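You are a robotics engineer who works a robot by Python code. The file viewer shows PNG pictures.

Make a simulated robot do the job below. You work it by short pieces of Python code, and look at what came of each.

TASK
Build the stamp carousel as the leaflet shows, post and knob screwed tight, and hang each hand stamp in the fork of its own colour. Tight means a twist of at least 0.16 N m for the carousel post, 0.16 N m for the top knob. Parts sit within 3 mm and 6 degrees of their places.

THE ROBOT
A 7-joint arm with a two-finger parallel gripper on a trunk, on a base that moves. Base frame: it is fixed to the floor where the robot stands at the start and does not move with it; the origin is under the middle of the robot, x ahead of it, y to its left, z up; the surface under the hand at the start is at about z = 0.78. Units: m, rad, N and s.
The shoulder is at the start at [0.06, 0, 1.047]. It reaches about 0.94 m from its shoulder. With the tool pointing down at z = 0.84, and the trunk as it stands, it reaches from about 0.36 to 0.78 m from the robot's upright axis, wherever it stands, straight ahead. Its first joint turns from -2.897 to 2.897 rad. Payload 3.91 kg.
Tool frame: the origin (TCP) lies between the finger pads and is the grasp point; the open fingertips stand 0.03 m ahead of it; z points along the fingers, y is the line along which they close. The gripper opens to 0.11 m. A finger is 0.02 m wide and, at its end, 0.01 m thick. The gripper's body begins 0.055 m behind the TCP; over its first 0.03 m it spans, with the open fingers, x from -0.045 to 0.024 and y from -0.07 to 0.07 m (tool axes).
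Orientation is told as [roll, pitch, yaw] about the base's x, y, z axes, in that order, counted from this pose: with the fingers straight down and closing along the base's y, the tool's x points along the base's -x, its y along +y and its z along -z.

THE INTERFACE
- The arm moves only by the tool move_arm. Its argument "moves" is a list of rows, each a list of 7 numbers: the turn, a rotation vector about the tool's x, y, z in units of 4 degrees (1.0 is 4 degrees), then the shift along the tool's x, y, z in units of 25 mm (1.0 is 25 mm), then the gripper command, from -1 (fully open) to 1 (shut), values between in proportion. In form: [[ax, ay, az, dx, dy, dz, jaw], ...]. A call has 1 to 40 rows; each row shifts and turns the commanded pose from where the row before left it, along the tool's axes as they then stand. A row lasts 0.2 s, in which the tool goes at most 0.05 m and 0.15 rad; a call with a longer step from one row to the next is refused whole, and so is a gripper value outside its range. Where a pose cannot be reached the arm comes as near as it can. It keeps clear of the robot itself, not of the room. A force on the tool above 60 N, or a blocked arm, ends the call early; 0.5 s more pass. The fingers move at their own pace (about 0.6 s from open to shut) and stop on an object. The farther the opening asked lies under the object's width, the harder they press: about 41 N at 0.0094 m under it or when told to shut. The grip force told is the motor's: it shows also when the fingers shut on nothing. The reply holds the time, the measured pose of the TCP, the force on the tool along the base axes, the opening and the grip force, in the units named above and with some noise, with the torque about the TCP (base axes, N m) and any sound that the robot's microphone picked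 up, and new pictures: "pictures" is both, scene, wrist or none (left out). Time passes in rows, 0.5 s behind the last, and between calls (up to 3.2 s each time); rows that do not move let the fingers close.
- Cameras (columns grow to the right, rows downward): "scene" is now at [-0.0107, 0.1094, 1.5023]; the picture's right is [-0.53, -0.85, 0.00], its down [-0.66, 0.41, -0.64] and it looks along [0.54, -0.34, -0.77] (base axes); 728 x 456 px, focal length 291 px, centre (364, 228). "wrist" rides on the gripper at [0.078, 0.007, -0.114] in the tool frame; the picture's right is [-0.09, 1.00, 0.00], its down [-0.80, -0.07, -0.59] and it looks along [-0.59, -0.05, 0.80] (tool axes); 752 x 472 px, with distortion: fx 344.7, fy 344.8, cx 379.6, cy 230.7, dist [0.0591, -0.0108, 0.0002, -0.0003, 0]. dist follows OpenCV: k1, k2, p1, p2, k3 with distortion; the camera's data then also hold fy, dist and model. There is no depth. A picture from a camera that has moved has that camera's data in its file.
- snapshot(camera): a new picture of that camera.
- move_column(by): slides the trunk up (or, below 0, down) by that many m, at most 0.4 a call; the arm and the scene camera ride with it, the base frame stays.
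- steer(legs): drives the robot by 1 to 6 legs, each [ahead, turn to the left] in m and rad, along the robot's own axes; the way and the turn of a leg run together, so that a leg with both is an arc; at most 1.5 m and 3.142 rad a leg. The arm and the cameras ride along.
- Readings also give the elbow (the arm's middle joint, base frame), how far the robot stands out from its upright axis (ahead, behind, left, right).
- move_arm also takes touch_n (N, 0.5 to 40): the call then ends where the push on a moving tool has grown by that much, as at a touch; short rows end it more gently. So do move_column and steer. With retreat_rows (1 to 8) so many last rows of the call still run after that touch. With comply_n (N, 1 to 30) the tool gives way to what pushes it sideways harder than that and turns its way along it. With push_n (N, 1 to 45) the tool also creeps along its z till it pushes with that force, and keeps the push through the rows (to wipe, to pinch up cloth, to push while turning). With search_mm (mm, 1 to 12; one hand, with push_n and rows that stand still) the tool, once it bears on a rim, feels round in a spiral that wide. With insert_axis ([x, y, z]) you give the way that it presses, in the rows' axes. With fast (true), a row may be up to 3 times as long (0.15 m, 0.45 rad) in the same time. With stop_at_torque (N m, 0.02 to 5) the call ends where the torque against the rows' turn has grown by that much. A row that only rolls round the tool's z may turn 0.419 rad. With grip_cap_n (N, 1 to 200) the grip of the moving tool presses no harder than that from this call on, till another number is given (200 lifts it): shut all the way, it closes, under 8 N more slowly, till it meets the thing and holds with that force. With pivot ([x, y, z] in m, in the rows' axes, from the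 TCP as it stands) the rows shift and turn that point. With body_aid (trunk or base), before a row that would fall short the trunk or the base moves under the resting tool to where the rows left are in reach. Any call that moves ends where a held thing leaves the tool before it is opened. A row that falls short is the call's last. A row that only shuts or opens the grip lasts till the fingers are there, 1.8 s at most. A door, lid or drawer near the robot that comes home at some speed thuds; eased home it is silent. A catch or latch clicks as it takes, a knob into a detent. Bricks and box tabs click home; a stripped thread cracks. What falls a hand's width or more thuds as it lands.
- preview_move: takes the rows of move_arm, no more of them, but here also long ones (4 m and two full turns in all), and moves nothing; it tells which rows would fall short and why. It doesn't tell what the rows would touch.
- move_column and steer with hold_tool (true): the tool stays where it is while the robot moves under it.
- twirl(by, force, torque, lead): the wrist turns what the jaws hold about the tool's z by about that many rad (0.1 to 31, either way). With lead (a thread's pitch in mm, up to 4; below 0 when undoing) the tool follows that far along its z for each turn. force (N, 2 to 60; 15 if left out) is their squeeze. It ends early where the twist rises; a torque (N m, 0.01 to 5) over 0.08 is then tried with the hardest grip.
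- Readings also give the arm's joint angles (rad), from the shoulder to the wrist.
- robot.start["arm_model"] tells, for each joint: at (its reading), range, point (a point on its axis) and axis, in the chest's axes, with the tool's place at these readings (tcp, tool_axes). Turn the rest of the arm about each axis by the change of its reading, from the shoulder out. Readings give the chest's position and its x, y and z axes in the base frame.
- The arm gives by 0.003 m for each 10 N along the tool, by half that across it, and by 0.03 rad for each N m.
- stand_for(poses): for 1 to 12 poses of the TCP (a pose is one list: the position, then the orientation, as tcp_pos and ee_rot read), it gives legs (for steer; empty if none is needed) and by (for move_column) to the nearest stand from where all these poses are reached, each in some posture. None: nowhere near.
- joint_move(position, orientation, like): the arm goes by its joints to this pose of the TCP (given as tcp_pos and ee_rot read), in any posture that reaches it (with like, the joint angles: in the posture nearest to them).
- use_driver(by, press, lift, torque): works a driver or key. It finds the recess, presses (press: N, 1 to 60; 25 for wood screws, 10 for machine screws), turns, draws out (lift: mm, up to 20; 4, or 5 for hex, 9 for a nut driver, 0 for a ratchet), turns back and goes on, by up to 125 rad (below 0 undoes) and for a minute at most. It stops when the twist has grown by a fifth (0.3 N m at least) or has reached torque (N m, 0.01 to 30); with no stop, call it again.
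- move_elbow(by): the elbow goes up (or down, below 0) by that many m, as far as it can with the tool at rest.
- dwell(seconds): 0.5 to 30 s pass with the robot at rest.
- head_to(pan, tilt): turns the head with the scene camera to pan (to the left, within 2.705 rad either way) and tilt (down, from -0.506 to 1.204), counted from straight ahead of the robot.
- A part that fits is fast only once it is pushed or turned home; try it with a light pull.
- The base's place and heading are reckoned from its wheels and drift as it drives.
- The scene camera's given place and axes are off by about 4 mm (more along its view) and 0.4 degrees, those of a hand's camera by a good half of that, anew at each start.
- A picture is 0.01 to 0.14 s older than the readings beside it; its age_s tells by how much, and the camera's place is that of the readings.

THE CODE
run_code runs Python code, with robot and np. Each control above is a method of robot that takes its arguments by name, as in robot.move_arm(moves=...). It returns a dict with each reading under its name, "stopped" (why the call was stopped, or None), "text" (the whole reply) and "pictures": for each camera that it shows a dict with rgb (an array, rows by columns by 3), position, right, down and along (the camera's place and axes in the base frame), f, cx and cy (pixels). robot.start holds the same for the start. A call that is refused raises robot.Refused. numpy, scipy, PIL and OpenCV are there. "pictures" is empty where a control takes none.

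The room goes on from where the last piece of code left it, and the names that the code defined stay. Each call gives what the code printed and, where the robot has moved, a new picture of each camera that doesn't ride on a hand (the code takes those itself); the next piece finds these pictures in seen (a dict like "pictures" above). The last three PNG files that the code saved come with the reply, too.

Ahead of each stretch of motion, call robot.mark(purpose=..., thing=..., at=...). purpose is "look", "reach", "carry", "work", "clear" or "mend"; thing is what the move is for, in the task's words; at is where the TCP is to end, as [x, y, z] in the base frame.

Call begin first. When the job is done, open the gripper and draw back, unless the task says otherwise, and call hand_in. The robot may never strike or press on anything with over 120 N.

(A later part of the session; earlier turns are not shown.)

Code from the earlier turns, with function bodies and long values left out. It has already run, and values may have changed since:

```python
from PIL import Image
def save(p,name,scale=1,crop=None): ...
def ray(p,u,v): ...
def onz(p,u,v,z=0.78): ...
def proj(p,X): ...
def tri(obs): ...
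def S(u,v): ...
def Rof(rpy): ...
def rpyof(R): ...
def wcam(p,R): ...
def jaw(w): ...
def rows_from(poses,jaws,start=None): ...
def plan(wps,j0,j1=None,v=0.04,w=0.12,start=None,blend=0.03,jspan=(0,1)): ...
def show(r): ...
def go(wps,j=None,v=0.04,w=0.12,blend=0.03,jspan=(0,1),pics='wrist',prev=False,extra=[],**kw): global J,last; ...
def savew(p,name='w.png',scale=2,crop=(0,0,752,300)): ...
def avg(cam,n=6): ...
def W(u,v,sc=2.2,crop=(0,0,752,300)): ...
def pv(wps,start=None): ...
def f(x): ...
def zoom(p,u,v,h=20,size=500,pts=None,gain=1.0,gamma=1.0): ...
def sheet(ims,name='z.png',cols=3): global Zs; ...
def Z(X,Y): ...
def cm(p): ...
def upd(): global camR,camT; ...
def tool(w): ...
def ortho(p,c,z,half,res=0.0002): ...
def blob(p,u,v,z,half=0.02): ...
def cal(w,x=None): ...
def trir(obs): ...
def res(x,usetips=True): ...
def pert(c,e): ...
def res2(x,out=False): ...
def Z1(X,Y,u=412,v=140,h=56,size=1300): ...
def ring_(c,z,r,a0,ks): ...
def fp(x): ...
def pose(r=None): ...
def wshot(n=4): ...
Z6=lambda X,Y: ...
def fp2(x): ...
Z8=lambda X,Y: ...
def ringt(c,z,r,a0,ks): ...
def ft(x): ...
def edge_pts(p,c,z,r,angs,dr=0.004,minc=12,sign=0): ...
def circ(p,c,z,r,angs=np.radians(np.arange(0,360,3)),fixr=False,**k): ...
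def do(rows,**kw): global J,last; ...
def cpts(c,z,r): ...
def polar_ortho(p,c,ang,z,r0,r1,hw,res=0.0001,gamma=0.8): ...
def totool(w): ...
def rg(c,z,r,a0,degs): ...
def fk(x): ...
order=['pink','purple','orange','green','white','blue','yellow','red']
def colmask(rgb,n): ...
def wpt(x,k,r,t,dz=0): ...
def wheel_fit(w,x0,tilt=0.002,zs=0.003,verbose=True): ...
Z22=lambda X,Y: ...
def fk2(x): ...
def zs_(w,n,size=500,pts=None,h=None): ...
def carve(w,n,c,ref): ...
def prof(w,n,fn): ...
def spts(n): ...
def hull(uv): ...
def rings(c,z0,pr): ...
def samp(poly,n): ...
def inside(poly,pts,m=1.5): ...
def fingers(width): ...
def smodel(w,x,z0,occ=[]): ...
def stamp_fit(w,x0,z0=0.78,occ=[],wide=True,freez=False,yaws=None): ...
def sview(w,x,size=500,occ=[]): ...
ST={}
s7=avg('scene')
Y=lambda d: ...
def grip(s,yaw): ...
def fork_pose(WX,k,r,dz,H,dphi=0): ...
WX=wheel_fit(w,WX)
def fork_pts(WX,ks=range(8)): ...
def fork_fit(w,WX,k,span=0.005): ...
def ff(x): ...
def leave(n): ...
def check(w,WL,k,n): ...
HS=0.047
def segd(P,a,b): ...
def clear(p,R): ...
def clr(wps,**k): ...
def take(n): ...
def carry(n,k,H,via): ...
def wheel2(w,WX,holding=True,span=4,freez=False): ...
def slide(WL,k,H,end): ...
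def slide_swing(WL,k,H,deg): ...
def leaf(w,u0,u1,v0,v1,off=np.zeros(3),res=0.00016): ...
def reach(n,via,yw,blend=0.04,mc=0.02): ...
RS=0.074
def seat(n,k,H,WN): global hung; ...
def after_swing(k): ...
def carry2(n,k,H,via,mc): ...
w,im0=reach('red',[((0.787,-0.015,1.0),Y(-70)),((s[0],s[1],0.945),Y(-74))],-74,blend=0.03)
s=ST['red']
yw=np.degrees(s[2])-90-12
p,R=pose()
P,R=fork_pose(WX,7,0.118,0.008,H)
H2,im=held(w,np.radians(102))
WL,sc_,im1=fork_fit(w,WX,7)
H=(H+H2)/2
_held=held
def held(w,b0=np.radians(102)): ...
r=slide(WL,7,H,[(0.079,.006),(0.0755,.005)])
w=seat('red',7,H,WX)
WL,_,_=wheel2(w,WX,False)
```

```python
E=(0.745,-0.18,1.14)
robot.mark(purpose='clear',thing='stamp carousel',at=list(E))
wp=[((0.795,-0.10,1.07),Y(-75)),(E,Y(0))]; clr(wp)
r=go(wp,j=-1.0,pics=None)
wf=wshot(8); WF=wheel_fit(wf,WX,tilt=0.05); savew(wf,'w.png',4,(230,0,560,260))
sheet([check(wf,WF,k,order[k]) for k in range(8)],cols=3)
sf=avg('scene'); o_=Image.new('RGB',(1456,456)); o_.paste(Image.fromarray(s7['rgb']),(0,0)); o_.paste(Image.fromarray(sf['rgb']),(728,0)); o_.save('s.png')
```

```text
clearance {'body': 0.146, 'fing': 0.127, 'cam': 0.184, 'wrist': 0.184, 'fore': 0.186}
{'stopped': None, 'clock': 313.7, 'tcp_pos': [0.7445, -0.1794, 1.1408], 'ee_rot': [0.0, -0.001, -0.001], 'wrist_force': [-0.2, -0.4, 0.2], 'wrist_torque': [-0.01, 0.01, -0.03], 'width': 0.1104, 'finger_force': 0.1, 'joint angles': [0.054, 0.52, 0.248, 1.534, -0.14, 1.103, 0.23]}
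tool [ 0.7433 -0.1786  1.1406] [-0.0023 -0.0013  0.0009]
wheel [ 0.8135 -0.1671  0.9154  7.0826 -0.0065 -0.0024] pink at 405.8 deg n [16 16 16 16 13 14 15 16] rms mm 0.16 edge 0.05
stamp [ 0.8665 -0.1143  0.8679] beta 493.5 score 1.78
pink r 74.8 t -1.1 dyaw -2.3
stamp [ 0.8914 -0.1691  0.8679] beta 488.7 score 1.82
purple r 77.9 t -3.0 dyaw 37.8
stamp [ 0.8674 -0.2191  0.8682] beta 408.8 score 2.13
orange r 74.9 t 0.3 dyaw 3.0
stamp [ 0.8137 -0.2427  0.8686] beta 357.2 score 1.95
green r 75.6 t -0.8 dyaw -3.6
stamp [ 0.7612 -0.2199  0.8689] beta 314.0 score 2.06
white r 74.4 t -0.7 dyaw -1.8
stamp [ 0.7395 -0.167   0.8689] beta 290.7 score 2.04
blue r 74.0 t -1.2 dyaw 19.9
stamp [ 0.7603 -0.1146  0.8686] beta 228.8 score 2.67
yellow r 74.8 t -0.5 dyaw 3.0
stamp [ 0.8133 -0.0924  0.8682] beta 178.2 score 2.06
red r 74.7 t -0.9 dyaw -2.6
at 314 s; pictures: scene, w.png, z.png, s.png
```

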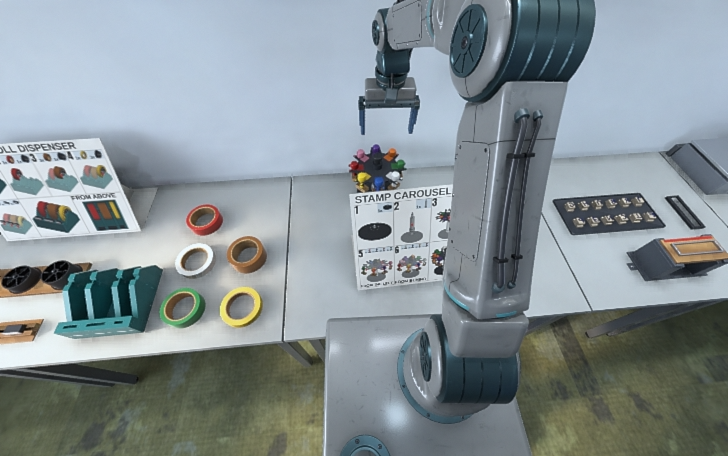

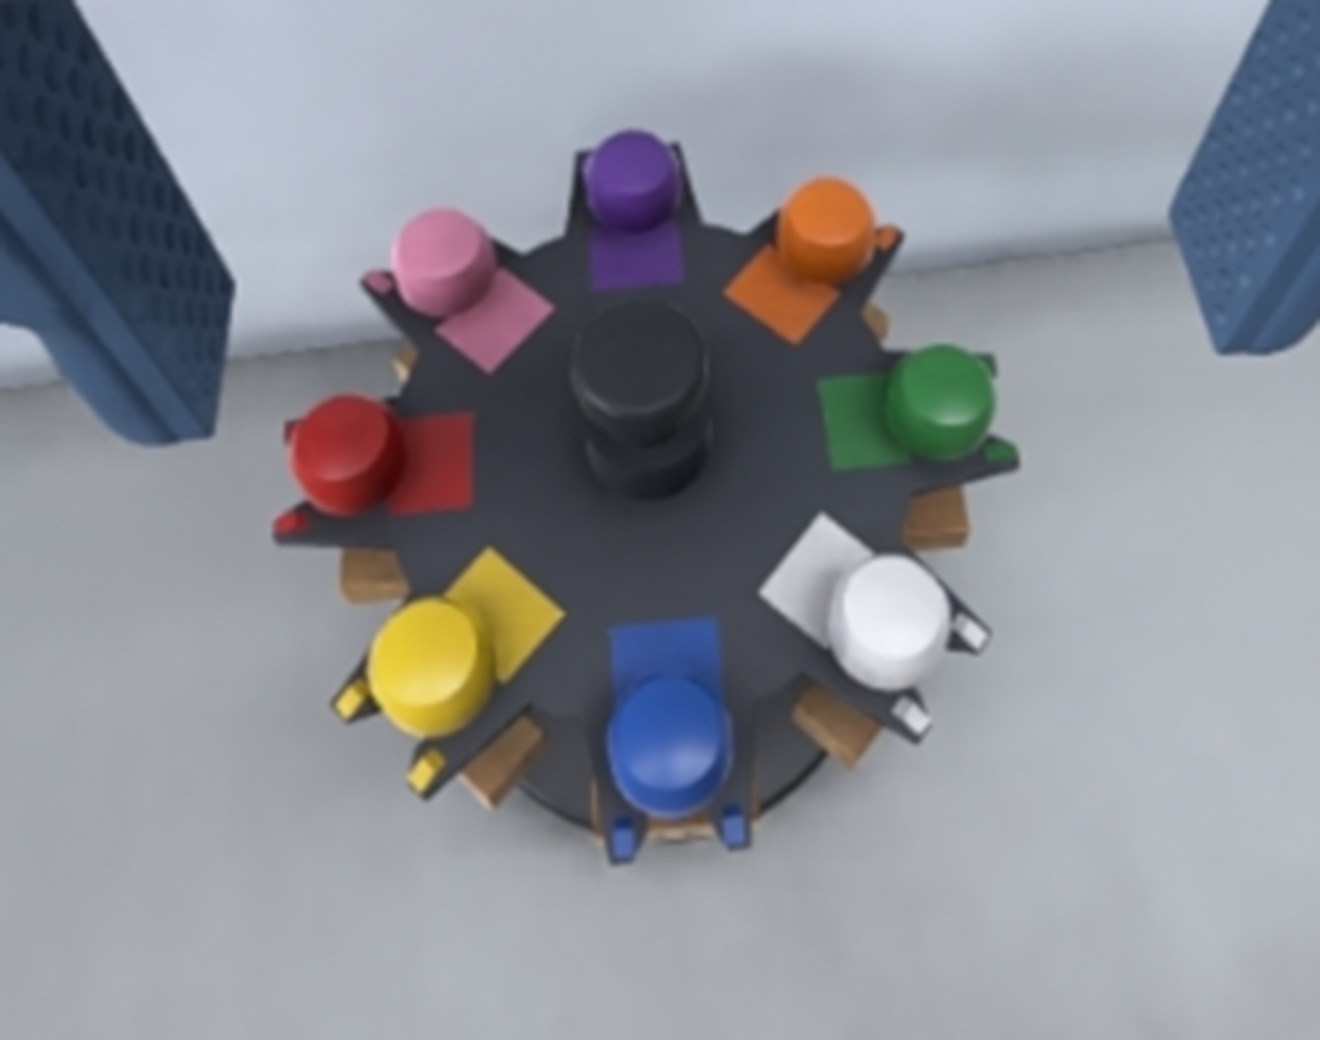

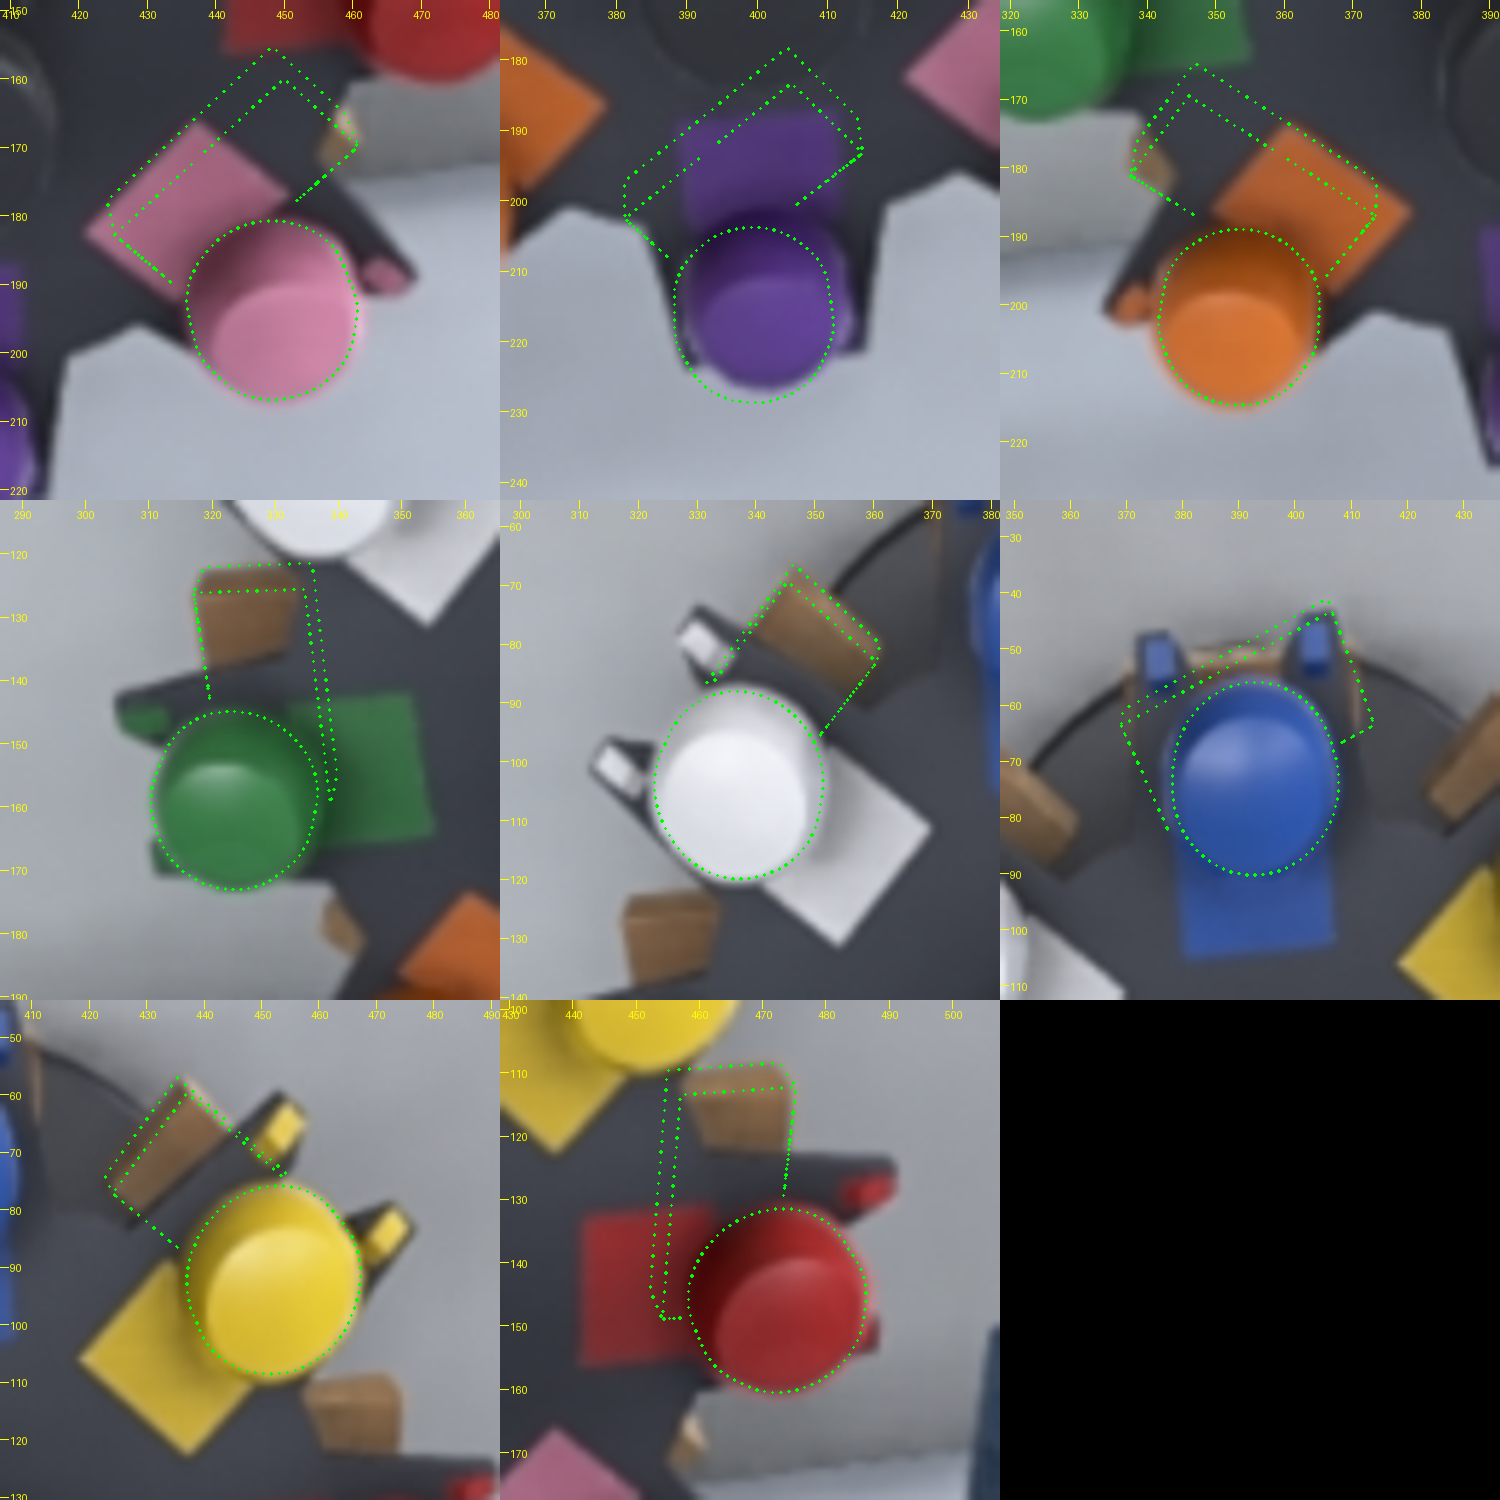

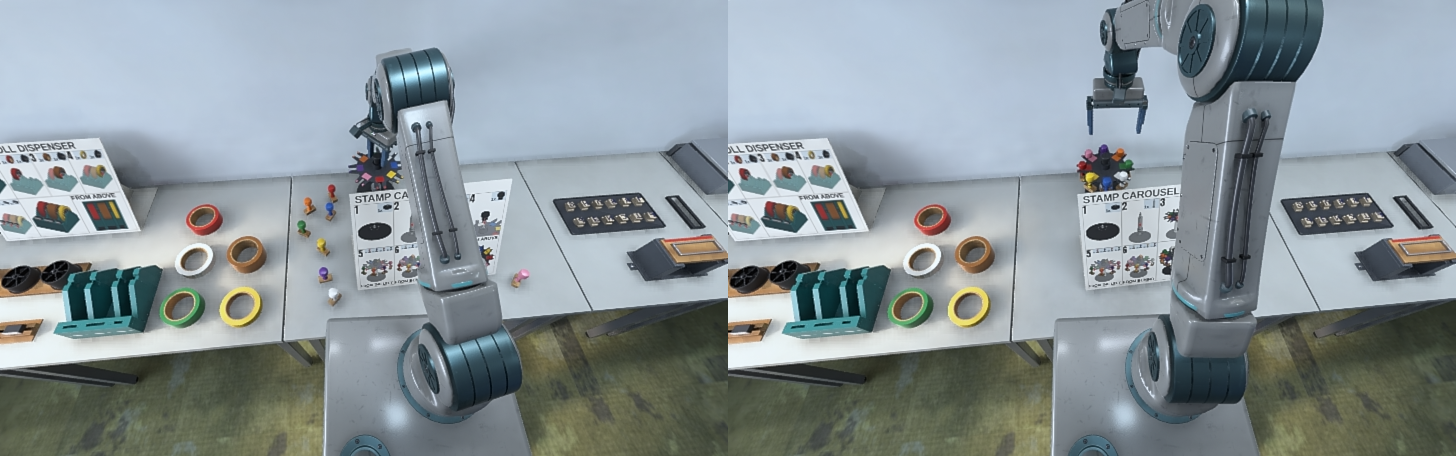

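```python
def nomv(w_,X,k):
    c=wpt(X,k,0.0738,0); return sview(w_,np.array([c[0],c[1],X[3]-k*np.pi/4+np.pi/2,c[2]-HS]),500)
sheet([nomv(wf,WF,1),nomv(w,WL,1),nomv(wf,WF,5),nomv(wf,WF,2),nomv(wf,WF,3),nomv(wf,WF,4)])
```

```text
at 314 s; pictures: z.png
```

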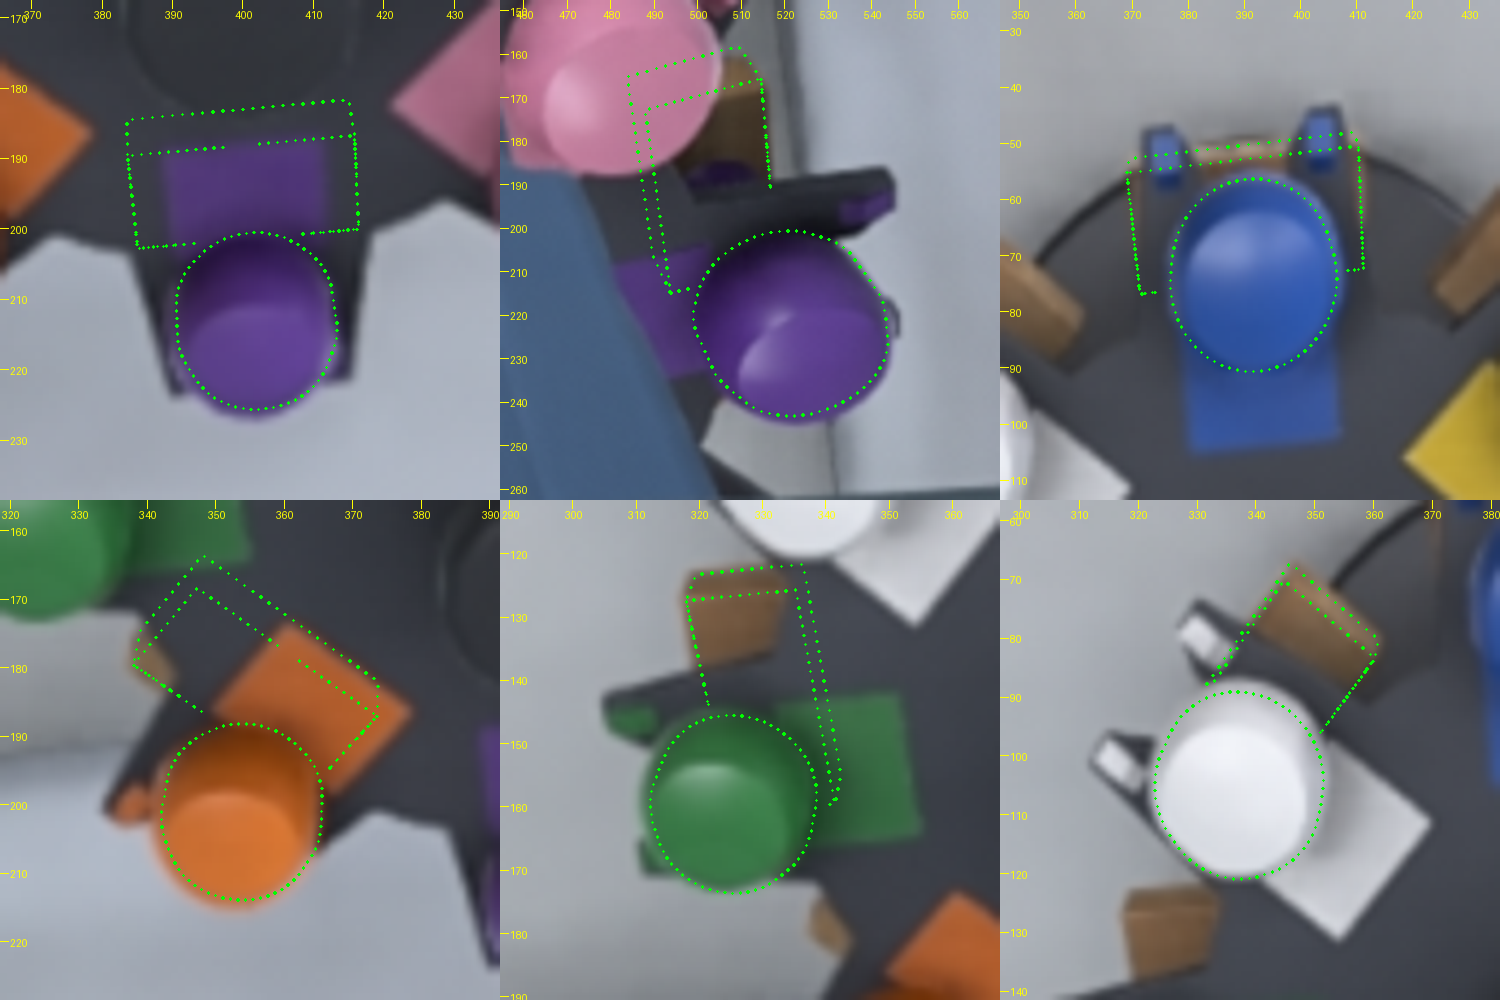

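Request:
hand_in()

```text
Handed in.
```

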